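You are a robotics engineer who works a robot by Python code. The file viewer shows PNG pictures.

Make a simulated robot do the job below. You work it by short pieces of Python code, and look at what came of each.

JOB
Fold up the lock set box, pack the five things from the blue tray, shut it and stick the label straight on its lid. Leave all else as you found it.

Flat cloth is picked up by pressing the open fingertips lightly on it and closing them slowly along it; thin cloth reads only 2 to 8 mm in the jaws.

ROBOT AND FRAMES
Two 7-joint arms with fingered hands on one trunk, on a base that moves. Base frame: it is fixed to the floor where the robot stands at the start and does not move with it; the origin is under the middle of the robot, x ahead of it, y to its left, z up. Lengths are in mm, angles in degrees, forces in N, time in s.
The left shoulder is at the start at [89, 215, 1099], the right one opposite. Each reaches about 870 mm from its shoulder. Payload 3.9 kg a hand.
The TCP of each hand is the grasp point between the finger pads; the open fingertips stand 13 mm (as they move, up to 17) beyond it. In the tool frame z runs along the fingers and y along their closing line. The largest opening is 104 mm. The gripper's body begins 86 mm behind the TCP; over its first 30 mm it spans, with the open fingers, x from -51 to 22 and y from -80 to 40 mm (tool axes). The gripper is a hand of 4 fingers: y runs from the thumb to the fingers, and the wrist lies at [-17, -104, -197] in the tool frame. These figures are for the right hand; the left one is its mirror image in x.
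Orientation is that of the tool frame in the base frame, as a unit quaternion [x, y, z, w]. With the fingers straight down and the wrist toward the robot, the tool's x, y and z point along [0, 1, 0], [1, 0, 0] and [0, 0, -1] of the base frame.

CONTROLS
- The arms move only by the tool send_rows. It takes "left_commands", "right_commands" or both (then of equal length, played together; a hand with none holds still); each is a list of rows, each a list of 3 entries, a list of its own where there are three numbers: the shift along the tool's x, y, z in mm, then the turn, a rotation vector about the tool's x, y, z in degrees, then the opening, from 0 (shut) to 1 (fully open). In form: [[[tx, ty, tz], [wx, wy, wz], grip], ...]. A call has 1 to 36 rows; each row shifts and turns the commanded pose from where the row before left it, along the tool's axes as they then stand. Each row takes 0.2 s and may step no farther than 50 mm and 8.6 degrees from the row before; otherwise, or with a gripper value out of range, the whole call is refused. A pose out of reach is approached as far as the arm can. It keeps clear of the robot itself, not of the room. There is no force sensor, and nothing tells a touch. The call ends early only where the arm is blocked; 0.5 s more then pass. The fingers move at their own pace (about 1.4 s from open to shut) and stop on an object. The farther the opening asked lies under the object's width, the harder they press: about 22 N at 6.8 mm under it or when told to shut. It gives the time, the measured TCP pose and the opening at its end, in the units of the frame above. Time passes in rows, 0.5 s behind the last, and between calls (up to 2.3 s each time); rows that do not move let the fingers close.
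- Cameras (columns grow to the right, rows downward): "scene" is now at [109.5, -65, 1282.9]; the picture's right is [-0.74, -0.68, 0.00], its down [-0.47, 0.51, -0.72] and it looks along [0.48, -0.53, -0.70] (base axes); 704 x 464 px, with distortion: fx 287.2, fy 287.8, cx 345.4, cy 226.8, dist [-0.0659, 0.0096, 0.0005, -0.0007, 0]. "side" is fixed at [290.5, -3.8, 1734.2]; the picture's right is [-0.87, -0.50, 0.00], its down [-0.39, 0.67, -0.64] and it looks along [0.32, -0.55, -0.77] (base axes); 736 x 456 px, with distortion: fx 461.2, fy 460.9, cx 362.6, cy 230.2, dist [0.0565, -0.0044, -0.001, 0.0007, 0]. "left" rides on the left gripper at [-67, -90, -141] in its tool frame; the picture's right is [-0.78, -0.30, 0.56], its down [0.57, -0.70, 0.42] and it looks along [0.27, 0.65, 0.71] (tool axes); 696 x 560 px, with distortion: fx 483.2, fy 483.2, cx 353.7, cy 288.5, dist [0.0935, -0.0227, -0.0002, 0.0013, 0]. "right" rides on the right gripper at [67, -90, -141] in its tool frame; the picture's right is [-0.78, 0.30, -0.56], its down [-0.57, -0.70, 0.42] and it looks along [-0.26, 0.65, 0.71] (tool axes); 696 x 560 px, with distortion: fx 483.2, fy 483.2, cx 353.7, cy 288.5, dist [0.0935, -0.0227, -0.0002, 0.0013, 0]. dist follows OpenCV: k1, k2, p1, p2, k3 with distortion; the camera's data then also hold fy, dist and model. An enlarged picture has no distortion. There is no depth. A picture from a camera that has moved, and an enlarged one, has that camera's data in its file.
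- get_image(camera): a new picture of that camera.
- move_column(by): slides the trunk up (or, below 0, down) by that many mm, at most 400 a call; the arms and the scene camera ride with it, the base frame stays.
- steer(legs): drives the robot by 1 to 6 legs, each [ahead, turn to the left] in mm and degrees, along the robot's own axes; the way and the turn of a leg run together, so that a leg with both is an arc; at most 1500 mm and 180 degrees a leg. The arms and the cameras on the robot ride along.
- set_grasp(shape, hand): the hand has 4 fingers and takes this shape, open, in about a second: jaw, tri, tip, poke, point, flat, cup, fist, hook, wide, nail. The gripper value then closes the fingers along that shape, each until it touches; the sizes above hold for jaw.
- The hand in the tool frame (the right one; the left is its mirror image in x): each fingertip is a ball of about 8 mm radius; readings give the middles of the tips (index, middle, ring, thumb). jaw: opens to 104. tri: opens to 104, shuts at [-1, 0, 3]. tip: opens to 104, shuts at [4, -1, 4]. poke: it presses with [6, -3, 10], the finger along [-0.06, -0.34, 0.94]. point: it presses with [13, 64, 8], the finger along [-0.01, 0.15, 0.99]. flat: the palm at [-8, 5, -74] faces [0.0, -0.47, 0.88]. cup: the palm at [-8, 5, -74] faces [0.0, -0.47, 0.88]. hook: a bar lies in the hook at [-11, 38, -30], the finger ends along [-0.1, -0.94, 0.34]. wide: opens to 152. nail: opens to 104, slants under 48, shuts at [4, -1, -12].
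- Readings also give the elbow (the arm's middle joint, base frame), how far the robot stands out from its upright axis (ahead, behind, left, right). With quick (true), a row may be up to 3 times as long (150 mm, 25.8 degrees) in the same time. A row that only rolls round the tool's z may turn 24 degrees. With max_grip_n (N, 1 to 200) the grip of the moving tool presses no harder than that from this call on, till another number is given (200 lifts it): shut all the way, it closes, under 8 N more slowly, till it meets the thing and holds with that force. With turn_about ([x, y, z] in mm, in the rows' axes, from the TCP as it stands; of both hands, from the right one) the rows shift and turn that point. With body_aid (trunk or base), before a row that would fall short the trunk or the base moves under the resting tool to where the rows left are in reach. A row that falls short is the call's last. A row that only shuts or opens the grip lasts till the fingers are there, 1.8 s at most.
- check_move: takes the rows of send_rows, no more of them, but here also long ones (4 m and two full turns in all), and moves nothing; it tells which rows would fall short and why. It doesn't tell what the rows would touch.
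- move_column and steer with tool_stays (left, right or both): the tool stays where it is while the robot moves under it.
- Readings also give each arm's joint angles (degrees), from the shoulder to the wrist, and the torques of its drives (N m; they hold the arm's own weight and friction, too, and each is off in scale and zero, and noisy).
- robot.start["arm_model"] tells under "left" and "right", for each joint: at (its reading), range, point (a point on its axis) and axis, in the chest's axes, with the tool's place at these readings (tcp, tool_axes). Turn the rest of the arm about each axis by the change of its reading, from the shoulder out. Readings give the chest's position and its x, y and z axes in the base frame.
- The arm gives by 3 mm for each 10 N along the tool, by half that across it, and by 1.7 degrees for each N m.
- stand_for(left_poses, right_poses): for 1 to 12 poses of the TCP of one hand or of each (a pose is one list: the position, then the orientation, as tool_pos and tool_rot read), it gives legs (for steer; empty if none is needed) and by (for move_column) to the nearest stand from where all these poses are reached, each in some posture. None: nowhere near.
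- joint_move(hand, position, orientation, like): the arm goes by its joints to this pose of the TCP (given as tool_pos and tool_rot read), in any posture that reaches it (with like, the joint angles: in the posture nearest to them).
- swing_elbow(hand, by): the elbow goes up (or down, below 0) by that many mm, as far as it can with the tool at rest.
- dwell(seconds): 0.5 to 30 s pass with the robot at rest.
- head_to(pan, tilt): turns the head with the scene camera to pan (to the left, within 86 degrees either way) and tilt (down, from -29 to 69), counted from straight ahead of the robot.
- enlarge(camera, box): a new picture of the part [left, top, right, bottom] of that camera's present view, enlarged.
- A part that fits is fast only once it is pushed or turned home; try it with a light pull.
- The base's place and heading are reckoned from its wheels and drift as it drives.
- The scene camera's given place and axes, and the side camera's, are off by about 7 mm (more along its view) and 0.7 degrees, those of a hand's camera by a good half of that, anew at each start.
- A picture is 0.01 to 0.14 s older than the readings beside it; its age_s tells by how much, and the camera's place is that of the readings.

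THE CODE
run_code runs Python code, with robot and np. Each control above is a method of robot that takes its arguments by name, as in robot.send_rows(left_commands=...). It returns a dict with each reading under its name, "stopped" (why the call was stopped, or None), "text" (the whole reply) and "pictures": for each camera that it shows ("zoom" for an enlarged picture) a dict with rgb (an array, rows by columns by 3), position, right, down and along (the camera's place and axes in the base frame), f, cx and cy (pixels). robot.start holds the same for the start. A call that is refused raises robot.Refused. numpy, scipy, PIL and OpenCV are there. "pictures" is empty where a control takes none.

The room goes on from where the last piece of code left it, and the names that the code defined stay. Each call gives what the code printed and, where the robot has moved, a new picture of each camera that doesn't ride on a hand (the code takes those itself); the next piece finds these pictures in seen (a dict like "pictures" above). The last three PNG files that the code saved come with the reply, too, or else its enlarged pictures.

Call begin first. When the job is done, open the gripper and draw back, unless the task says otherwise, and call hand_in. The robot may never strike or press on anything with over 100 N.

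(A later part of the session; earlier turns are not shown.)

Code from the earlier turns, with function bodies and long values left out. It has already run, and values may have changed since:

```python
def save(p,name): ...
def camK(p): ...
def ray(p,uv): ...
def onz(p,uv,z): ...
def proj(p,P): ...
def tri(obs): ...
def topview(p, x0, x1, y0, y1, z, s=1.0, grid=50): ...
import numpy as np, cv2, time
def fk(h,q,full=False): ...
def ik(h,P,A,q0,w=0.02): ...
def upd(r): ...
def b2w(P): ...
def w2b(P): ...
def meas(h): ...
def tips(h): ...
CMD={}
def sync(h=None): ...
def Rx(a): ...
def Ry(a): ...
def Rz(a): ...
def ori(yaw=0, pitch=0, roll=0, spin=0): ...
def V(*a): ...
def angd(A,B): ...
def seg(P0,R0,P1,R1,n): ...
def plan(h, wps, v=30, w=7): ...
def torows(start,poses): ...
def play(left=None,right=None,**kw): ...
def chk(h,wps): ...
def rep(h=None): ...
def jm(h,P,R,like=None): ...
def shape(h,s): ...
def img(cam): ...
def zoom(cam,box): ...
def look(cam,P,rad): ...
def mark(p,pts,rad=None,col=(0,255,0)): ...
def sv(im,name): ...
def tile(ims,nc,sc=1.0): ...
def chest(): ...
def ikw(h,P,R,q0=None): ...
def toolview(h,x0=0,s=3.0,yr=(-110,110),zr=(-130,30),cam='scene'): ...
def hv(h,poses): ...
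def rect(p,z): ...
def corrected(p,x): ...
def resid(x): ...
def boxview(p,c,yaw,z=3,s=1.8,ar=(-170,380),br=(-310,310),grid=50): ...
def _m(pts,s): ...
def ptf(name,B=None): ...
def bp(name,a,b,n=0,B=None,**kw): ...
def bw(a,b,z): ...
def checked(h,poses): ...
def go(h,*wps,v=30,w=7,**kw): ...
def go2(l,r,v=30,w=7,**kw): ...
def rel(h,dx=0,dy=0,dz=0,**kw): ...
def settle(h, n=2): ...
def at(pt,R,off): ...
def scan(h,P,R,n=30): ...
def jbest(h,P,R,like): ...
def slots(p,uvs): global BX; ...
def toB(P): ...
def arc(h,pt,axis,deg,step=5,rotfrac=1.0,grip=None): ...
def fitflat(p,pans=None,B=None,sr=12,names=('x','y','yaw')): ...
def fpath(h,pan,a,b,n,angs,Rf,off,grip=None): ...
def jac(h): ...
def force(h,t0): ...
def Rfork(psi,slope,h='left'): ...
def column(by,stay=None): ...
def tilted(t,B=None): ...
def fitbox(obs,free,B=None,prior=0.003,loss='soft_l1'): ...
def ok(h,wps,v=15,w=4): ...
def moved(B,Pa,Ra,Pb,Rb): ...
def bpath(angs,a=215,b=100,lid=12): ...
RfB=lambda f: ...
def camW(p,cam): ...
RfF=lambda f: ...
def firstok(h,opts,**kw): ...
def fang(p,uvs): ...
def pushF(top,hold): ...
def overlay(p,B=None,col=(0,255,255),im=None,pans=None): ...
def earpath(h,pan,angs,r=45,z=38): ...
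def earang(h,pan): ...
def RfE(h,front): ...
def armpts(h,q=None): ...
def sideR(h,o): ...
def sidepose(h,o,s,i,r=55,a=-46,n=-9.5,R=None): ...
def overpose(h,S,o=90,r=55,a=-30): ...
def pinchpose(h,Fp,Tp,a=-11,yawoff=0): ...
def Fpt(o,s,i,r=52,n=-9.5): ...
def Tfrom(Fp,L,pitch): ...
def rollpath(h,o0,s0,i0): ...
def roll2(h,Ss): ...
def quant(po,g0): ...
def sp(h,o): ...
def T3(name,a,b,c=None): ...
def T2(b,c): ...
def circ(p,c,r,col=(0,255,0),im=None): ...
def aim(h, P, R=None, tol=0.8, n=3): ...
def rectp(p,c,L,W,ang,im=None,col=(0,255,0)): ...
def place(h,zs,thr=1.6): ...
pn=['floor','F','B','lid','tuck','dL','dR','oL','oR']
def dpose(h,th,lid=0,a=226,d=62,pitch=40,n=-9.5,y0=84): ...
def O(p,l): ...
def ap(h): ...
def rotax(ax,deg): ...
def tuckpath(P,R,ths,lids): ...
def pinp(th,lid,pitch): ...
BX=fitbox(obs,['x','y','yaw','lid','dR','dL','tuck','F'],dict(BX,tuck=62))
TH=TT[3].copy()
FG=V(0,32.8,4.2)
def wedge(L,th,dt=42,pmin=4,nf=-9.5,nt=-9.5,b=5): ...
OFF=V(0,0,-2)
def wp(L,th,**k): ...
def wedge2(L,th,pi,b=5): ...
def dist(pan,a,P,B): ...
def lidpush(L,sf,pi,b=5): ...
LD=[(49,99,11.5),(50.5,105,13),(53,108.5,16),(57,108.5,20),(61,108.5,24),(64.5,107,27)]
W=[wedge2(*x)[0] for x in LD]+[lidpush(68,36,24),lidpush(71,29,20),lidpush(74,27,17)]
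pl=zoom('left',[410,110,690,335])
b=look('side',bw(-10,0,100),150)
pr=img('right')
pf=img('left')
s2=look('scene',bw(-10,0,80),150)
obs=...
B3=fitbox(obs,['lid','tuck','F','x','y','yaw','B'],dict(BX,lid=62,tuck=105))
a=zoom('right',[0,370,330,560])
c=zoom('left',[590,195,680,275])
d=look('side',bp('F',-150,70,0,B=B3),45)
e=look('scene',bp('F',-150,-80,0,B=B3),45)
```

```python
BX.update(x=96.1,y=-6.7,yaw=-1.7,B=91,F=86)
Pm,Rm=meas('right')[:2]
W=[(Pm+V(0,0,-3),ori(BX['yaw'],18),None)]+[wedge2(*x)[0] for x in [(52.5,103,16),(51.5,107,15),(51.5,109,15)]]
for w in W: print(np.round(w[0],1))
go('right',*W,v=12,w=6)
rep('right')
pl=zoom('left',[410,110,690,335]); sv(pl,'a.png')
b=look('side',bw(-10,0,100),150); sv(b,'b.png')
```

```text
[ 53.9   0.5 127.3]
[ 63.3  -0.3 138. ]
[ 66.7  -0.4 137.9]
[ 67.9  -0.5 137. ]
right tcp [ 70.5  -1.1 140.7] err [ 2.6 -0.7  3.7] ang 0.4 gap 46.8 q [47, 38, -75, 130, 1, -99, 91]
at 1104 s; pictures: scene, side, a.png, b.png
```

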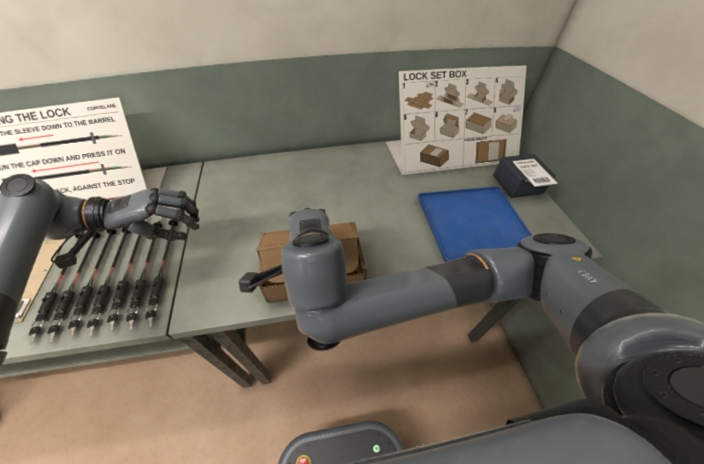

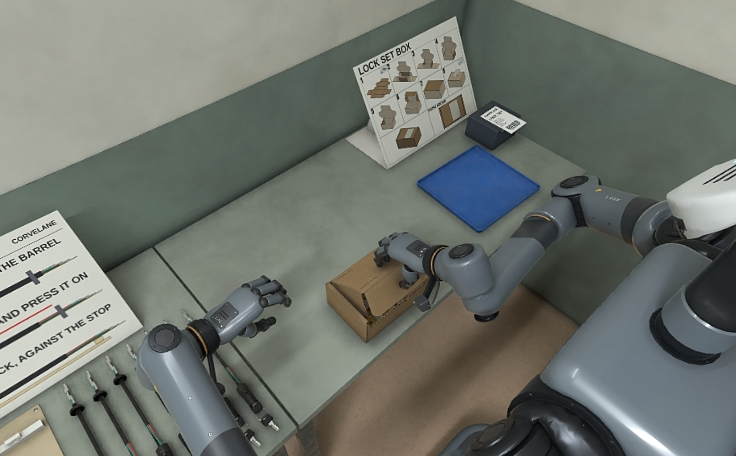

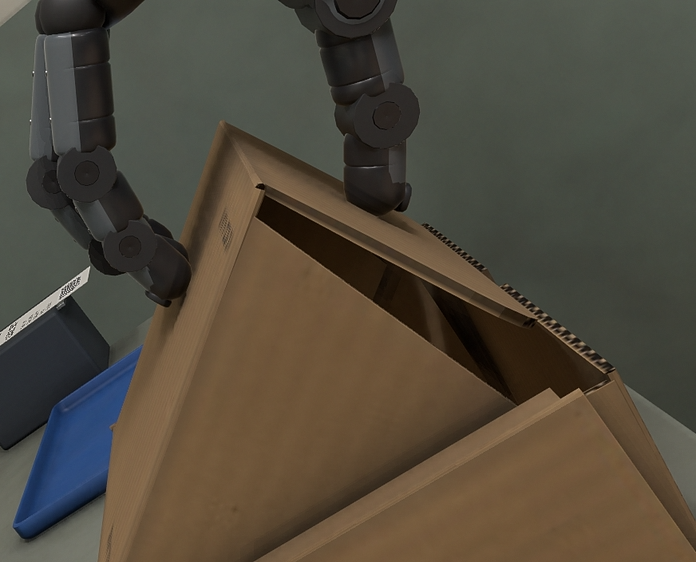

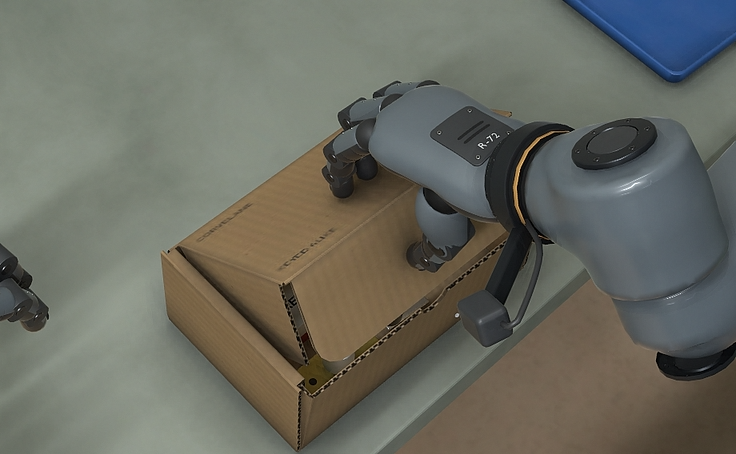

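```python
obs=O(pl,[(260,186,'lid',280,98),(223,122,'lid',280,-98),(529,323,'tuck',358,73),(612,370,'F',-150,106)])+O(b,[(282,285,'lid',280,98),(510,111,'lid',280,-98),(304,391,'F',-150,106),(163,253,'B',150,106),(167,320,'floor',67,109)])
B3=fitbox(obs,['lid','tuck','F','x','y','yaw','B'],dict(BX,lid=52,tuck=105))
for nm,P in [('hinge',bp('B',150,0,0,B=B3)),('crease',bp('lid',280,0,0,B=B3)),('tip',bp('tuck',358,0,0,B=B3)),('Ftop',bp('F',-150,0,0,B=B3))]: print(nm,np.round(P,1))
tp=tips('right'); print('finger',[dist('lid',280,t,B3) for t in tp[:3]],'thumb',dist('tuck',280,tp[3],B3))
a=zoom('right',[0,370,330,560]); sv(a,'a.png')
c=zoom('left',[575,195,665,275]); sv(c,'b.png')
d=look('side',bp('F',-150,50,0,B=B3),55); sv(d,'c.png')
```

```text
{'lid': 51.3, 'tuck': 103.8, 'F': 85.9, 'x': 101.6, 'y': -6.7, 'yaw': -0.9, 'B': 91.4} res [0.4 0.2 1.4 2.3 1.7 1.5 3.  2.5 0.5]
hinge [166.6  -7.7  84.5]
crease [ 63.2  -6.1 163.3]
tip [32.1 -5.6 91.7]
Ftop [28.7 -5.6 84.3]
finger [(np.float64(6.5), np.float64(-42.0)), (np.float64(8.6), np.float64(-41.4)), (np.float64(13.1), np.float64(-41.4))] thumb (np.float64(9.6), np.float64(41.3))
at 1104 s; pictures: a.png, b.png, c.png
```

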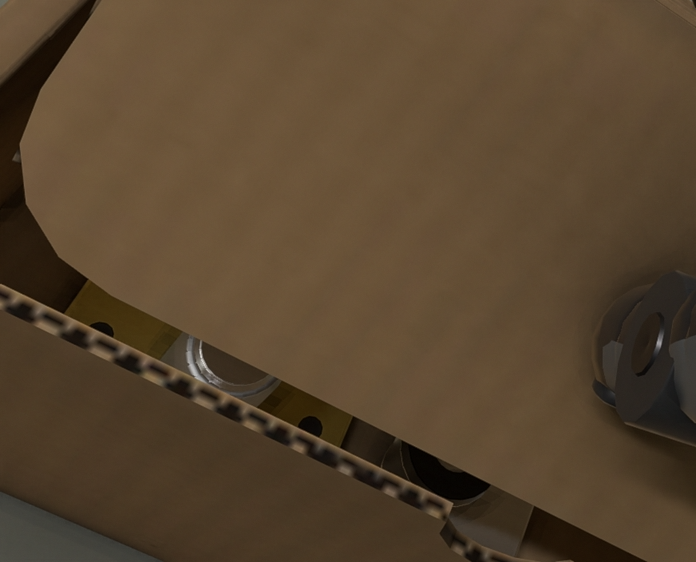

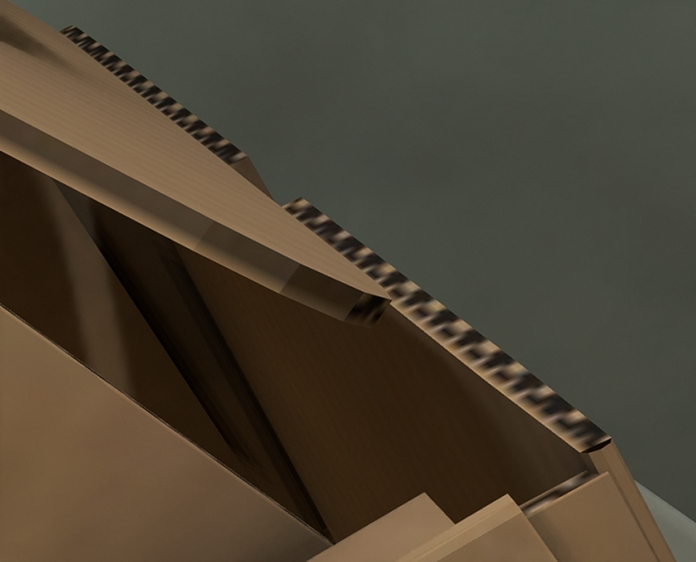

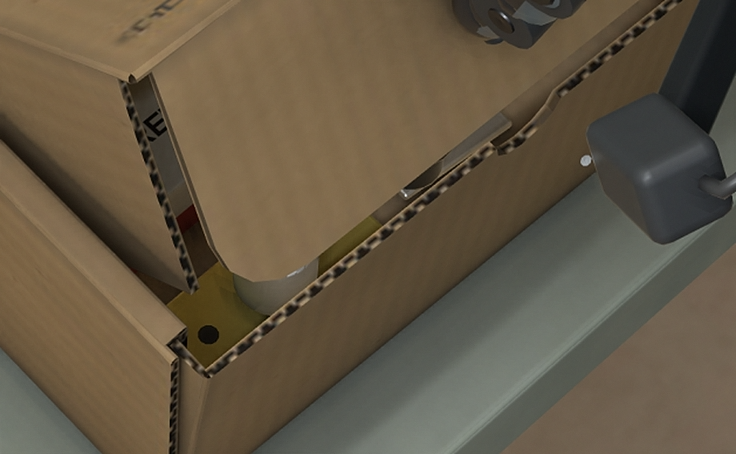

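```python
BX.update(x=101.6,y=-6.7,yaw=-0.9,B=91.3,F=86)
Pc,Rc=CMD['right'][0].copy(),CMD['right'][1].copy()
axb=Rz(BX['yaw'])@V(0,-1,0); h0=bp('B',150,0,0)
def abouth(P,R,deg): A=rotax(axb,deg); return (h0+A@(P-h0),A@R,None)
Pc2=Pc+V(-0.5,0,1)
go('right',(Pc2,Rc,0.43),abouth(Pc2,Rc,3),abouth(Pc2,Rc,7),v=20,w=6)
rep('right')
e=meas('right')[0]-CMD['right'][0]
if e[2]<7.5:
    FG2=V(0,30.3,4.2)
    def lidpush(L,sf,pi,b=5):
        R=ori(BX['yaw'],pi)
        pt=bp('lid',280-sf,b,-9.5,B=dict(BX,lid=L))
        return (at(pt,R,FG2)+OFF,R,None)
    go('right',abouth(Pc2,Rc,10),lidpush(67,34,22),lidpush(71,28,19),lidpush(75,26,16),v=20,w=6)
    rep('right')
pl=zoom('left',[410,110,690,335]); sv(pl,'a.png')
b=look('side',bw(-10,0,100),150); sv(b,'b.png')
```

```text
right tcp [ 63.   -0.6 130.3] err [ 1.4 -0.2  4.8] ang 0.4 gap 45.3 q [46, 38, -81, 129, -10, -98, 95]
right tcp [ 39.5   0.7 115.2] err [1.8 1.4 3.1] ang 0.3 gap 45.5 q [44, 38, -81, 132, -6, -100, 94]
at 1107 s; pictures: scene, side, a.png, b.png
```

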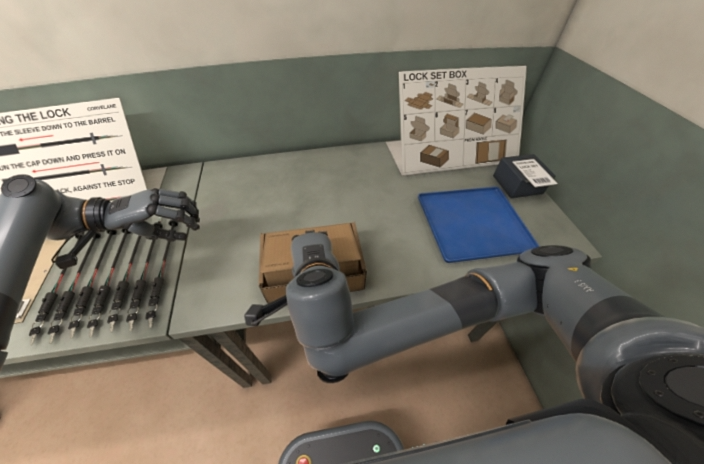

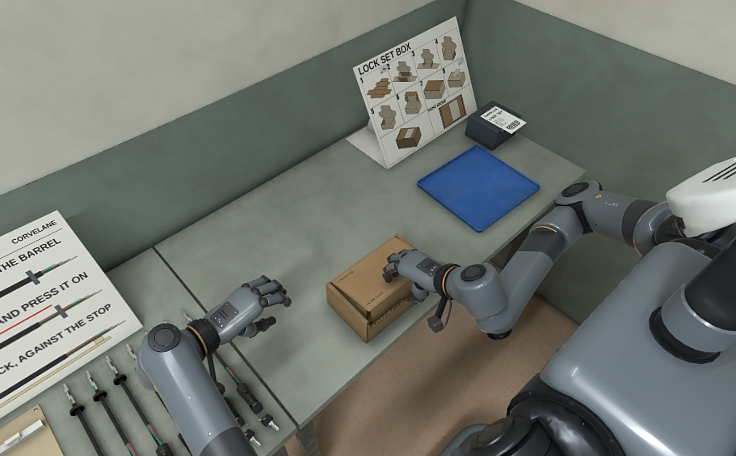

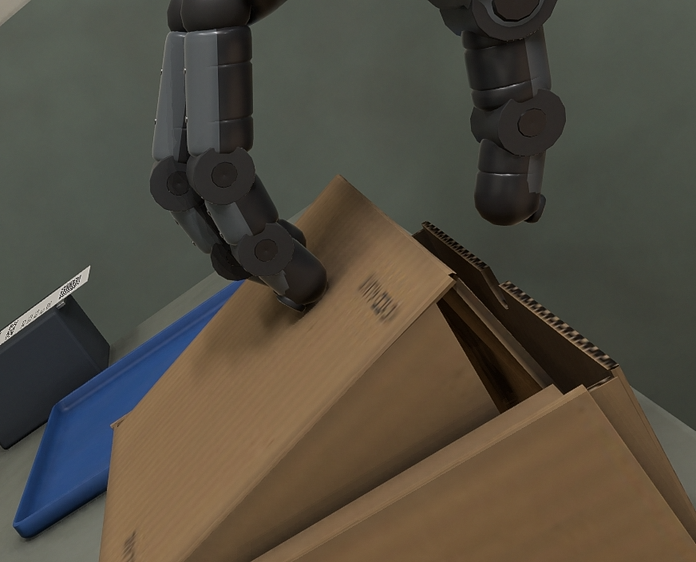

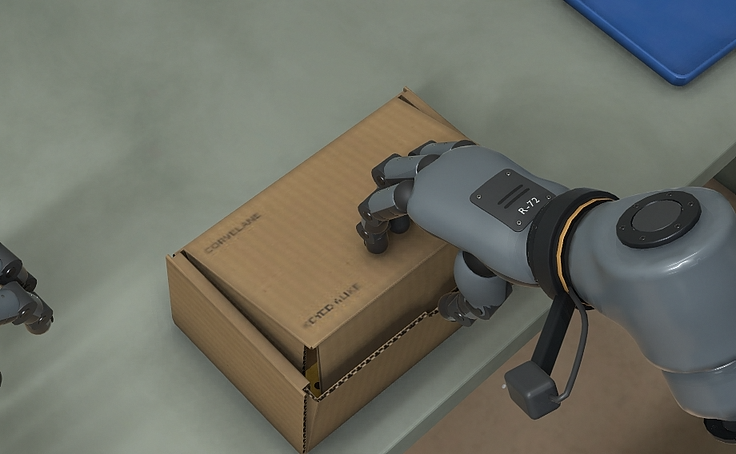

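```python
BX.update(x=100.5)
for L,pi in [(80,14),(85,12),(89,10),(92,10)]:
    go('right',lidpush(L,25,pi),v=8,w=3)
    e=meas('right')[0]-CMD['right'][0]
    print(L,np.round(e,1),np.round(toB(tips('right')[1]),1))
    if e[2]>8: break
pl=zoom('left',[410,160,690,385]); sv(pl,'a.png')
b=look('side',bw(-10,0,80),150); sv(b,'b.png')
sv(img('right'),'c.png')
```

```text
80 [1.6 1.5 3.5] [-36.3  -4.2 111.4]
85 [1.5 1.1 3.4] [-39.   -5.  102.1]
89 [1.4 0.6 4.4] [-38.8  -5.4  96.6]
92 [1.5 1.1 4.7] [-38.7  -4.7  91.6]
at 1110 s; pictures: scene, side, a.png, b.png, c.png
```

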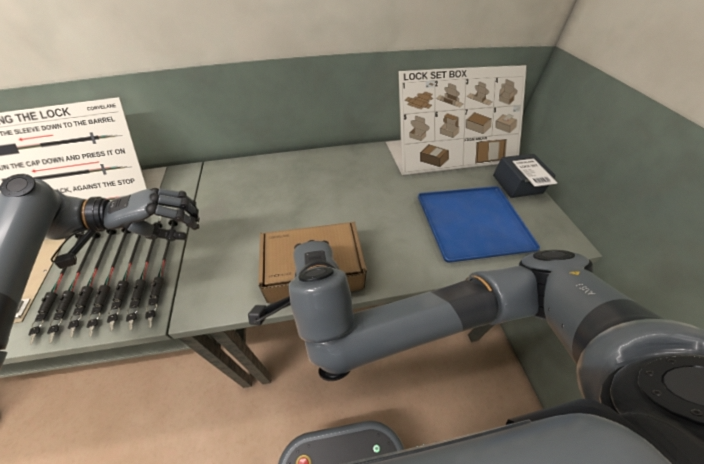

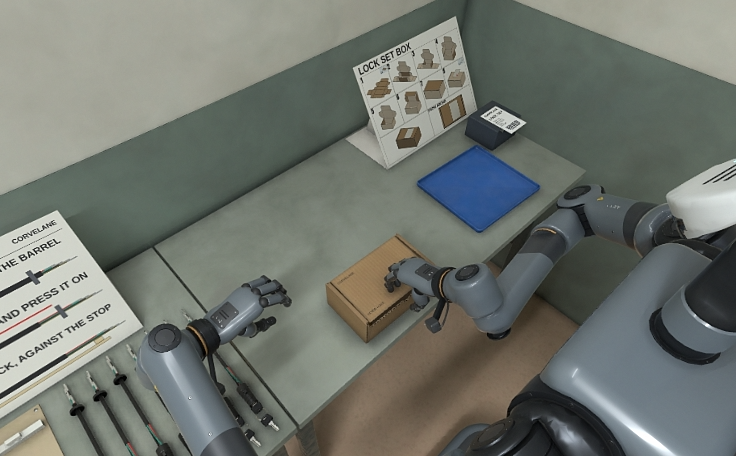

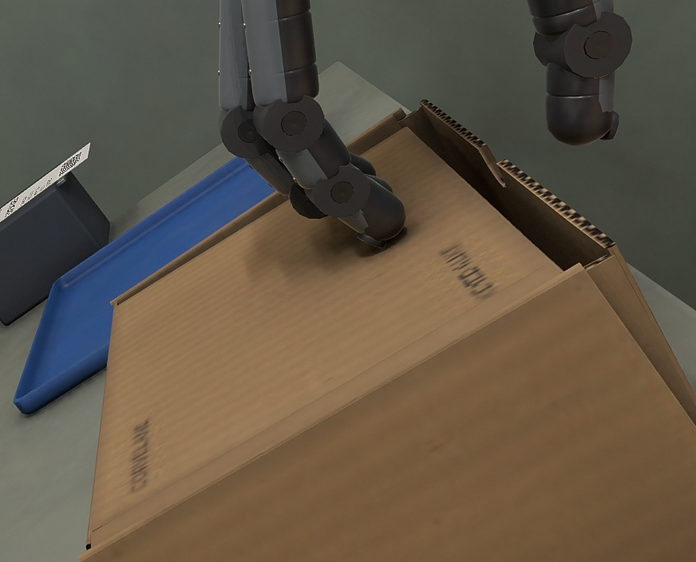

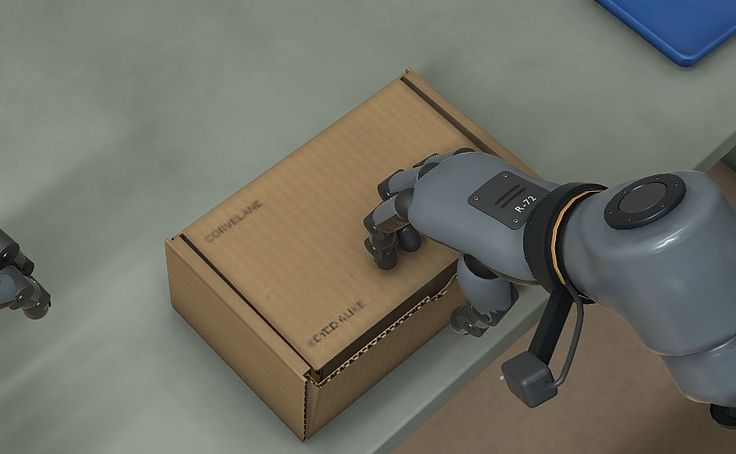

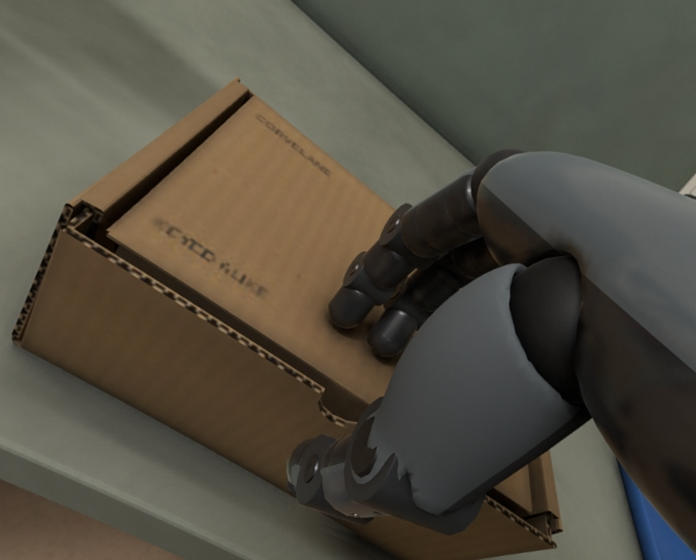

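```python
upd(robot.dwell(seconds=25))
rel('right',0,0,12,v=4)
rel('right',0,0,40,v=15)
upd(robot.dwell(seconds=2))
pl=zoom('left',[410,160,690,385]); sv(pl,'a.png')
b=look('side',bw(-10,0,80),150); sv(b,'b.png')
sv(img('right'),'c.png')
```

```text
at 1139 s; pictures: scene, side, a.png, b.png, c.png
```

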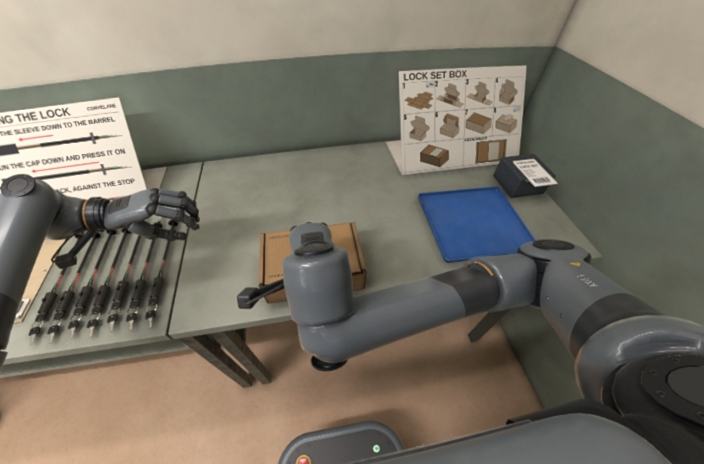

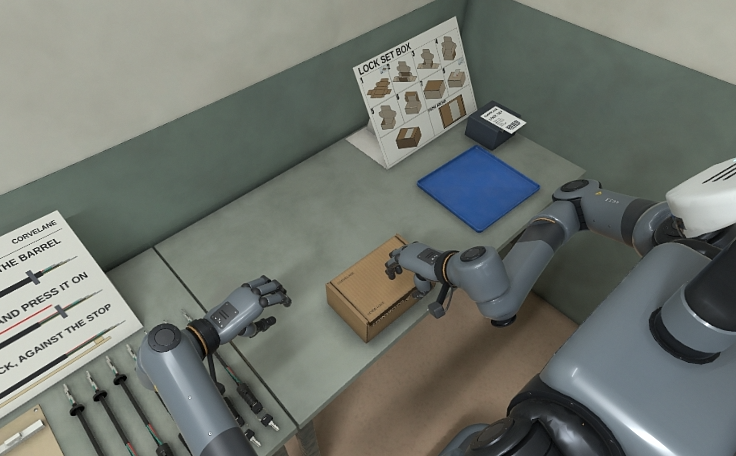

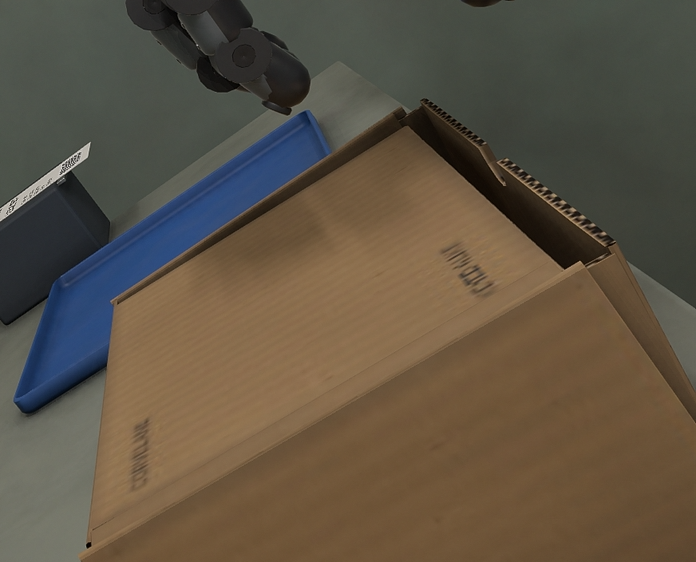

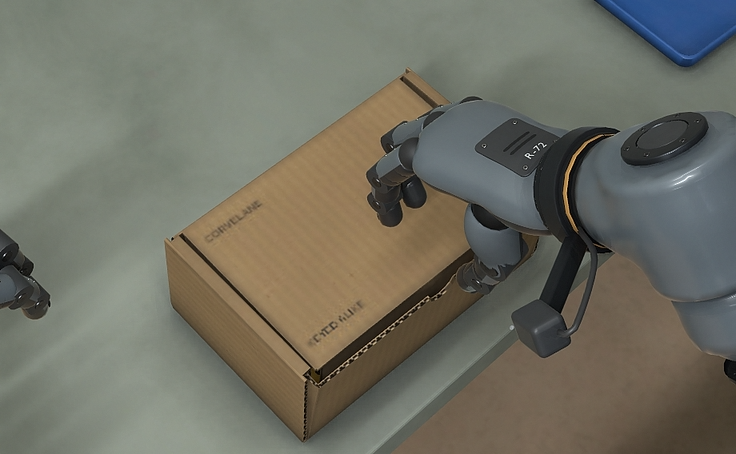

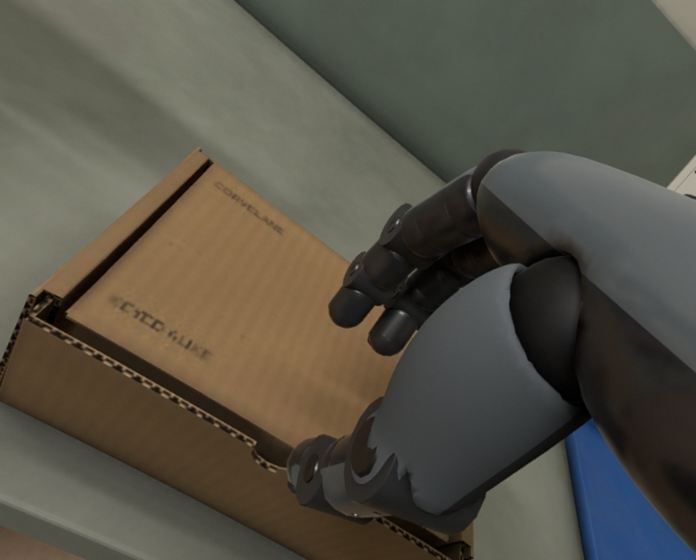

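```python
R=ori(BX['yaw'],36)
TH2=V(-0.4,-30.6,3)
def thp(a,z): return (at(bw(a,0,z),R,TH2),R,None)
W=[thp(-95,100),thp(-92,65),thp(-78,65)]
print(ok('right',W+[thp(-50,65)],v=15,w=5))
go('right',*W[:2],v=12,w=5)
print(np.round([toB(t) for t in tips('right')],1))
go('right',W[2],thp(-66,65),thp(-52,65),v=5,w=5)
rep('right'); print(np.round([toB(t) for t in tips('right')],1))
a=zoom('left',[410,160,690,385]); sv(a,'a.png')
upd(robot.dwell(seconds=10))
rel('right',-12,0,0,v=4)
rel('right',0,0,50,v=15)
b=zoom('left',[410,160,690,385]); sv(b,'b.png')
```

```text
True
[[-39.6   9.1 101.9]
 [-39.9 -10.5 102.2]
 [-41.9 -32.  103.9]
 [-89.9  -0.2  65.4]]
right tcp [73.  -5.9 88. ] err [ 1.5 -0.1  2.5] ang 0.4 gap 44.4 q [45, 39, -94, 120, -30, -94, 106]
[[ -0.6   9.1 103. ]
 [ -0.9 -10.5 103.2]
 [ -2.9 -32.  104.9]
 [-51.   -0.1  66.5]]
at 1156 s; pictures: scene, side, a.png, b.png
```

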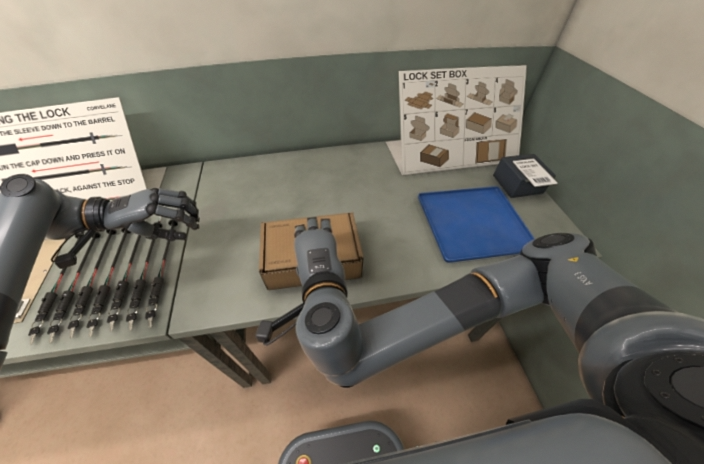

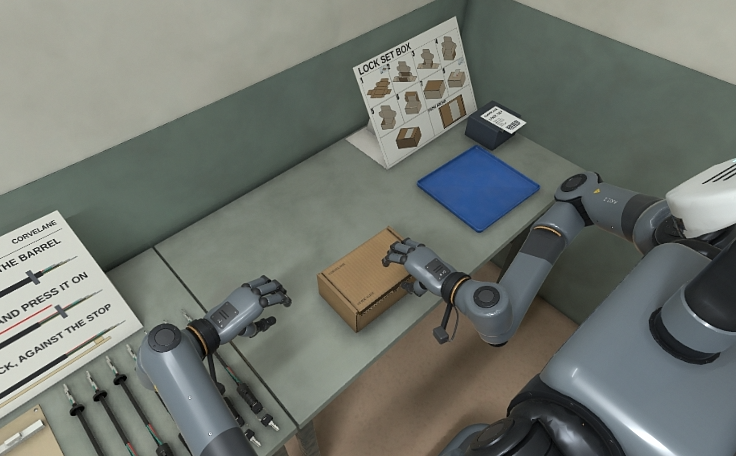

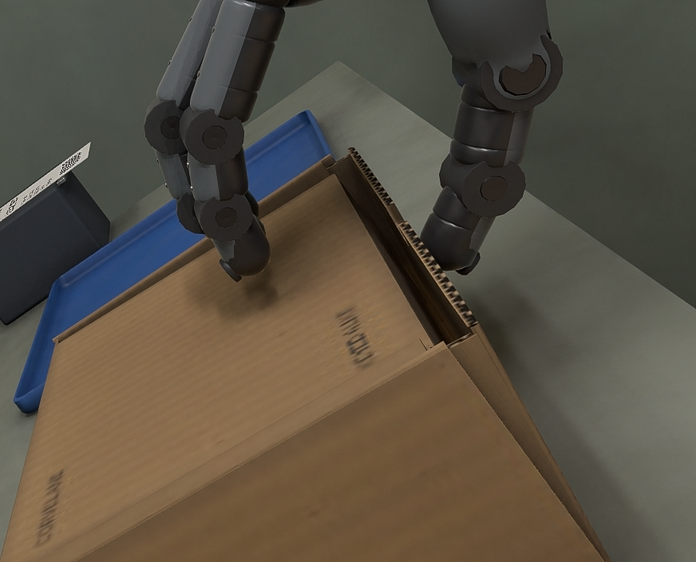

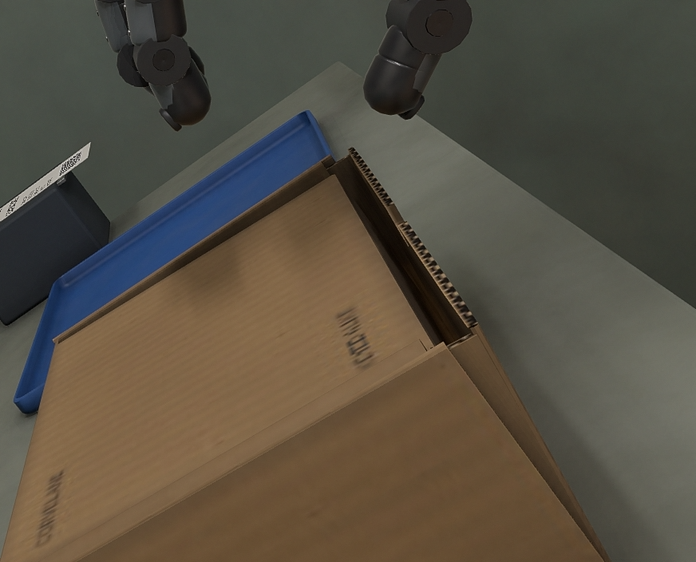

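```python
BX.update(x=130,lid=90,tuck=88,F=85.5)
go('right',(bw(0,-35,190),ori(BX['yaw'],3),None),v=25,w=5)
shape('right','wide')
def tt(h): P,R=meas(h)[:2]; return np.round((tips(h)-P)@R,1)
print(tt('right'))
go('right',(None,None,0.85)); print(tt('right')); go('right',(None,None,1.0))
z1=look('side',bw(0,0,60),170); z2=look('scene',bw(0,0,60),170); pl=img('left')
sv(z1,'a.png'); sv(overlay(pl,BX,pans=['floor','F','B','lid','oL','oR']),'b.png'); sv(overlay(img('right'),BX,pans=['floor','F','B','lid','oL','oR']),'c.png')
```

```text
[[ 14.8  82.2 -14.7]
 [-11.6  80.6 -12.1]
 [-37.4  81.5 -15. ]
 [  0.3 -81.4 -12. ]]
[[ 14.3  71.   -4.6]
 [-10.6  72.   -4.1]
 [-35.7  72.8  -7.2]
 [  0.1 -71.3  -4.8]]
at 1161 s; pictures: scene, side, a.png, b.png, c.png
```

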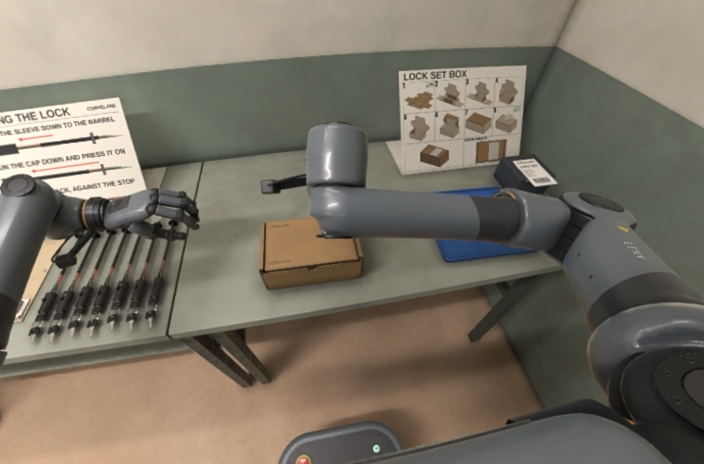

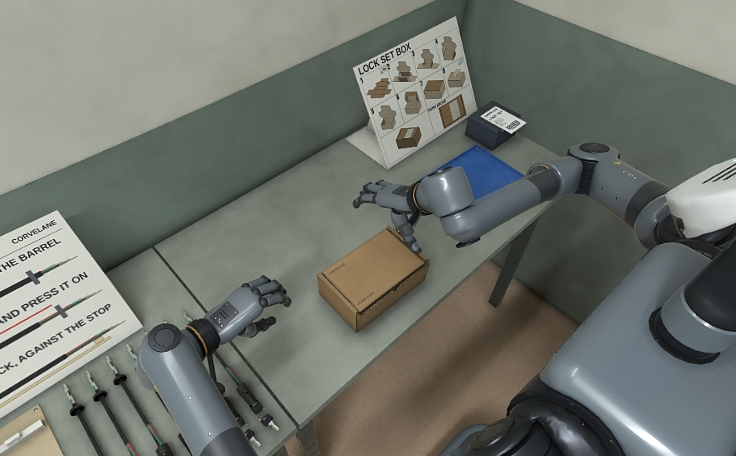

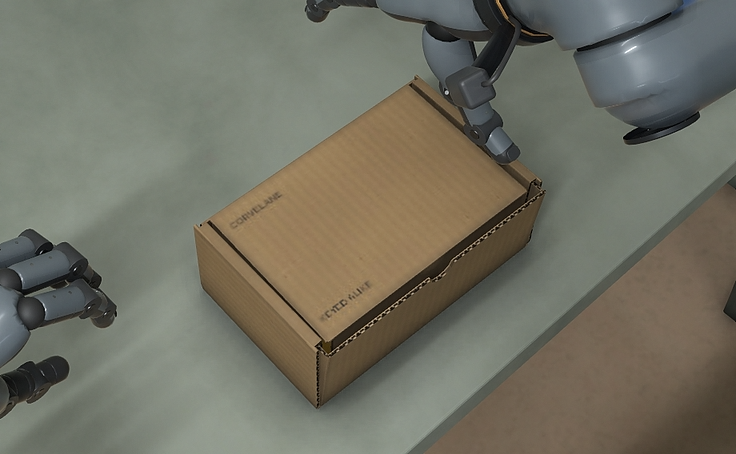

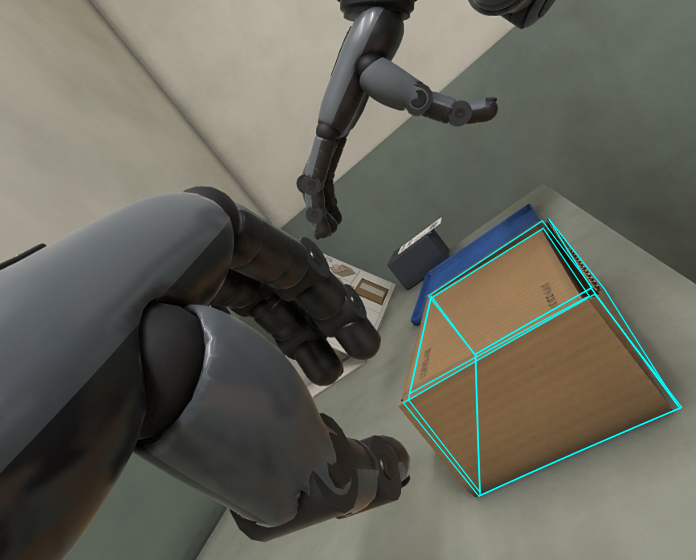

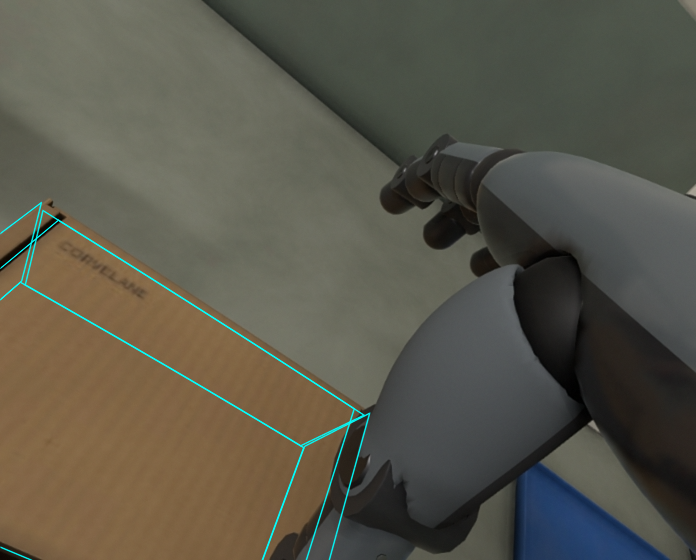

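```python
obs=O(z1,[(318,408,'floor',-67,109),(532,239,'floor',-67,-109),(202,288,'floor',67,109),(544,187,'F',-150,-106),(326,354,'F',-150,106),(199,226,'B',150,106),(416,77,'B',150,-106),(329,341,'lid',280,98),(527,188,'lid',280,-98)])+O(pl,[(479,497,'floor',67,109),(681,407,'floor',-67,109),(604,291,'F',-150,106),(551,219,'F',-150,-106)])
BX=fitbox(obs,['x','y','yaw','F','B','lid'],BX)
shape('right','jaw')
go('right',(None,None,0.45))
T0=tt('right'); print(T0)
R=ori(BX['yaw'],22)
tpos=bw(-86,-30,68)
P=at(tpos,R,T0[3])
go('right',(P+V(0,0,40),R,None),v=20,w=5)
go('right',(P+V(0,0,3),R,None),v=8)
print(np.round([toB(t) for t in tips('right')],1))
rel('right',0,0,-12,v=4)
rep('right'); print(np.round([toB(t) for t in tips('right')],1))
a=zoom('left',[410,160,690,385]); sv(a,'a.png')
```

```text
{'x': 131.4, 'y': -9.4, 'yaw': -1.2, 'F': 85.4, 'B': 90.4, 'lid': 90.6} res [1.2 5.  2.4 1.7 2.1 1.7 2.8 1.  0.4 3.6 5.  3.2 3.9]
[[ 10.1  31.7   3.9]
 [-10.5  31.3   3.3]
 [-32.3  32.2   0.6]
 [ -0.  -30.1   3.8]]
[[-27.4 -19.3  97.6]
 [-28.  -39.9  98. ]
 [-28.3 -61.7 100.8]
 [-87.2 -28.8  74.8]]
right tcp [ 71.2 -39.6  82. ] err [-0.1 -1.5  8.2] ang 1.2 gap 47.6 q [42, 47, -86, 127, -16, -89, 100]
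[[-27.7 -21.5  90.9]
 [-27.6 -42.5  92.5]
 [-29.9 -63.9  94.1]
 [-88.4 -30.9  67.2]]
at 1167 s; pictures: scene, side, a.png
```

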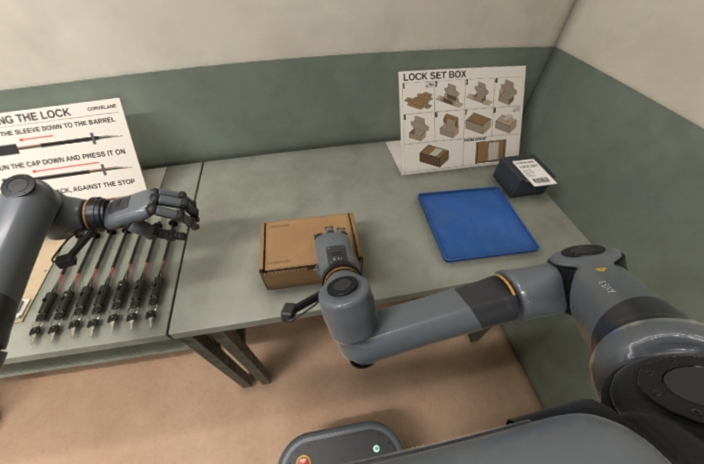

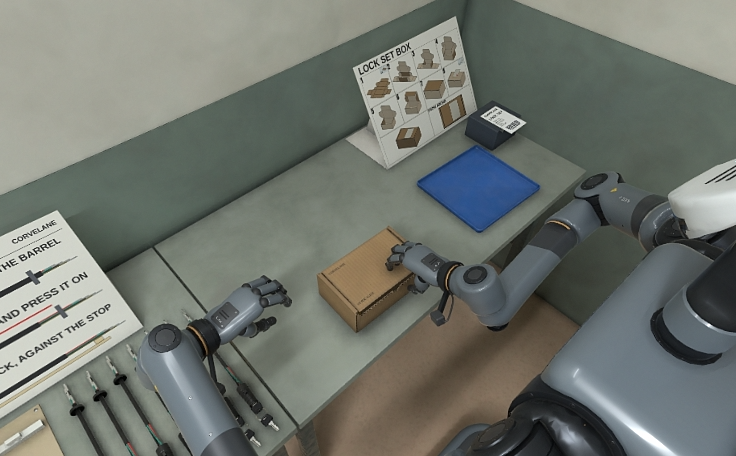

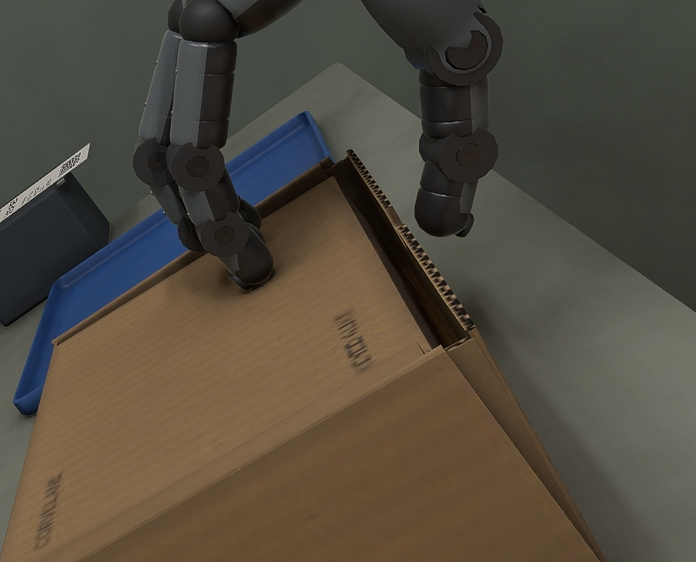

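```python
P,R=CMD['right'][0].copy(),CMD['right'][1].copy()
P=P+V(0,0,-3)
go('right',(P+R[:,1]*3,R,0.39),(P+R[:,1]*6,R,0.33),v=5)
rep('right'); print(np.round([toB(t) for t in tips('right')],1))
a=zoom('left',[410,160,690,385]); sv(a,'a.png')
go('right',(P+R[:,1]*9,R,0.27),v=5)
rep('right'); print(np.round([toB(t) for t in tips('right')],1))
a=zoom('left',[410,160,690,385]); sv(a,'b.png')
```

```text
right tcp [ 75.7 -37.2  82.7] err [-1.2  1.1  9.6] ang 1.5 gap 35.3 q [42, 46, -85, 126, -16, -88, 100]
[[-30.9 -19.7  89.7]
 [-29.4 -40.2  90.4]
 [-32.9 -60.6  91.2]
 [-71.1 -28.2  74.2]]
right tcp [ 78.8 -37.6  84.7] err [-0.8  0.7 10.5] ang 1.5 gap 32.6 q [42, 47, -85, 126, -15, -88, 100]
[[-29.8 -20.9  90.3]
 [-28.2 -40.7  92. ]
 [-31.9 -60.5  91.4]
 [-70.9 -28.9  74.2]]
at 1169 s; pictures: scene, side, a.png, b.png
```

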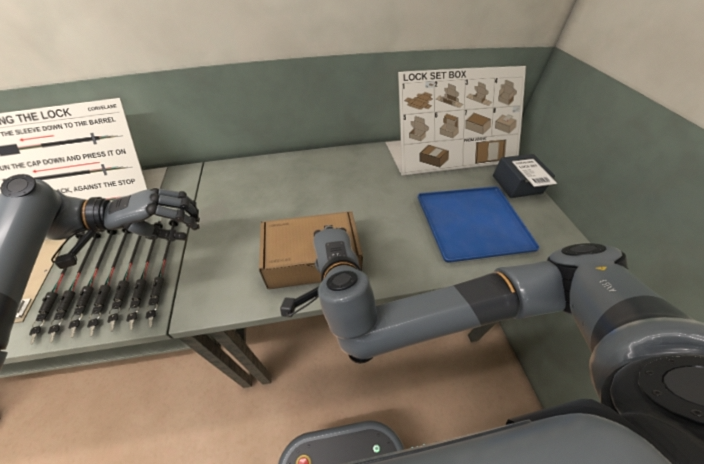

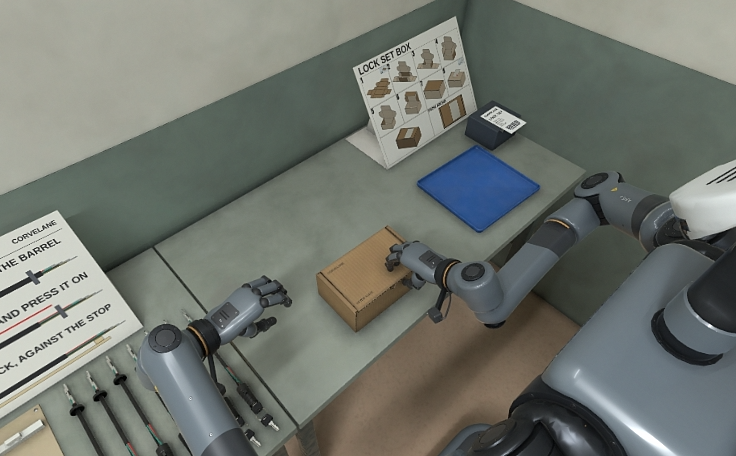

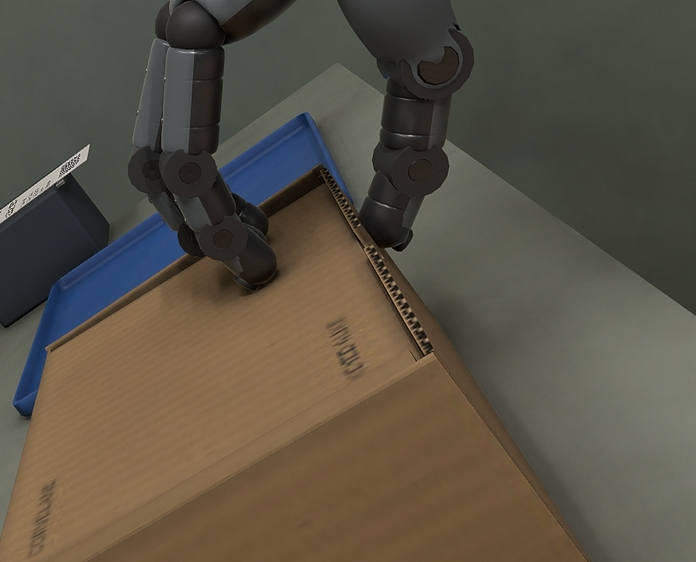

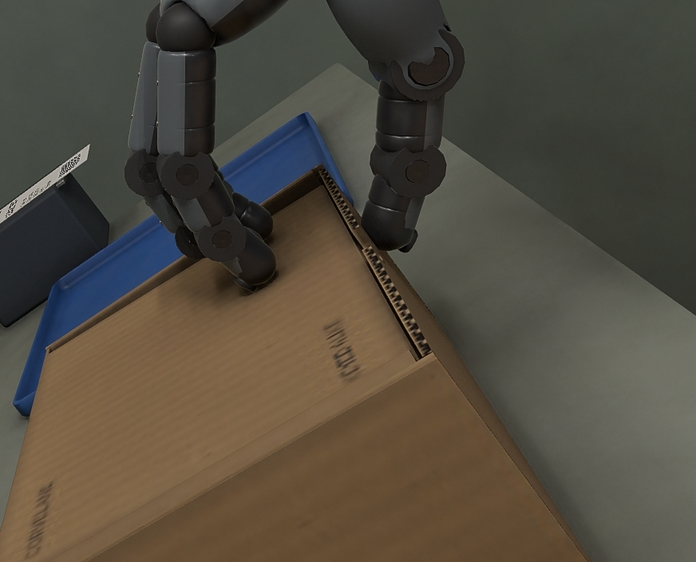

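```python
upd(robot.dwell(seconds=4))
go('right',(P+R[:,1]*5+V(0,0,4),R,0.35),(P+V(0,0,12),R,0.45),v=6)
rel('right',0,0,50,v=15)
go('right',(V(60,-120,230),ori(20,10),None),(V(60,-330,220),ori(40,20),None),v=30,w=6)
rep('right'); ap('right')
a=zoom('left',[380,180,690,500]); sv(a,'a.png')
z1=look('side',bw(0,0,60),150); z2=look('scene',bw(0,0,60),150)
sv(z1,'b.png'); sv(z2,'c.png')
```

```text
right hand would fall short: row 7, 8, 9, 10, 11, 12, 13 (row 7: the arm would meet the robot's body; short by 22.0 mm and 2.0 degrees; another posture of the arm reaches the last pose; with body_aid the robot looks for a place from which the rows are in reach)
Traceback (most recent call last):
  File "code167", line 4, in <module>
    go('right',(V(60,-120,230),ori(20,10),None),(V(60,-330,220),ori(40,20),None),v=30,w=6)
    ~~^^^^^^^^^^^^^^^^^^^^^^^^^^^^^^^^^^^^^^^^^^^^^^^^^^^^^^^^^^^^^^^^^^^^^^^^^^^^^^^^^^^^
RuntimeError: reach
at 1175 s; pictures: scene, side
```

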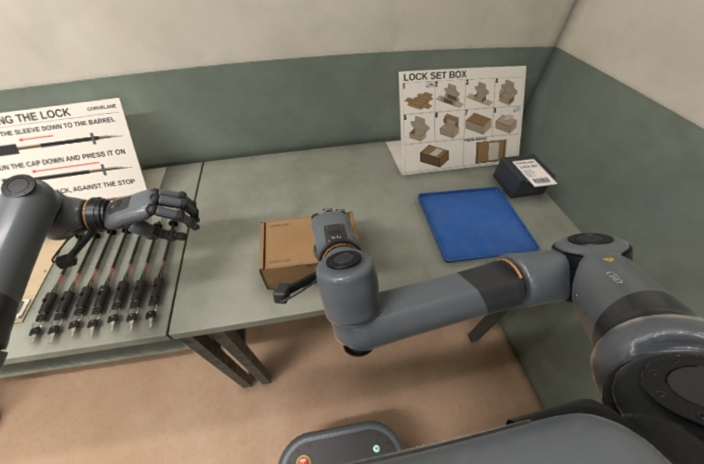

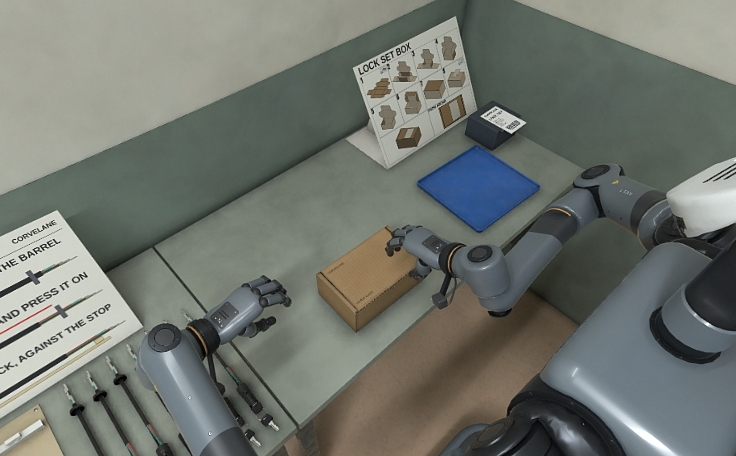

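```python
opts=[[(V(140,-40,200),ori(15,0),None),(V(150,-150,210),ori(55,5),None),(V(130,-330,220),ori(55,15),None)],
      [(V(150,-20,200),ori(40,0),None),(V(150,-150,210),ori(75,5),None),(V(130,-330,220),ori(65,15),None)]]
firstok('right',opts,v=30,w=6)
rep('right'); ap('right')
a=zoom('left',[380,180,690,500]); 
z1=look('side',bw(0,0,60),150); z2=look('scene',bw(0,0,60),150)
sv(tile([z1,z2],2) if z1['rgb'].shape==z2['rgb'].shape else z1,'a.png'); sv(a,'b.png'); sv(z2,'c.png')
```

```text
option 0
right tcp [ 130.5 -330.1  222.4] err [ 0.5 -0.1  2.4] ang 0.5 gap 47.7 q [24, 102, -25, 109, 141, -45, -54]
right {'w6': [56.0, -465.0, 386.0], 'w5': [43.0, -419.0, 425.0], 'elbow': [-286.0, -506.0, 453.0], 'cam': [4.0, -393.0, 336.0]}
at 1179 s; pictures: scene, side, a.png, b.png, c.png
```

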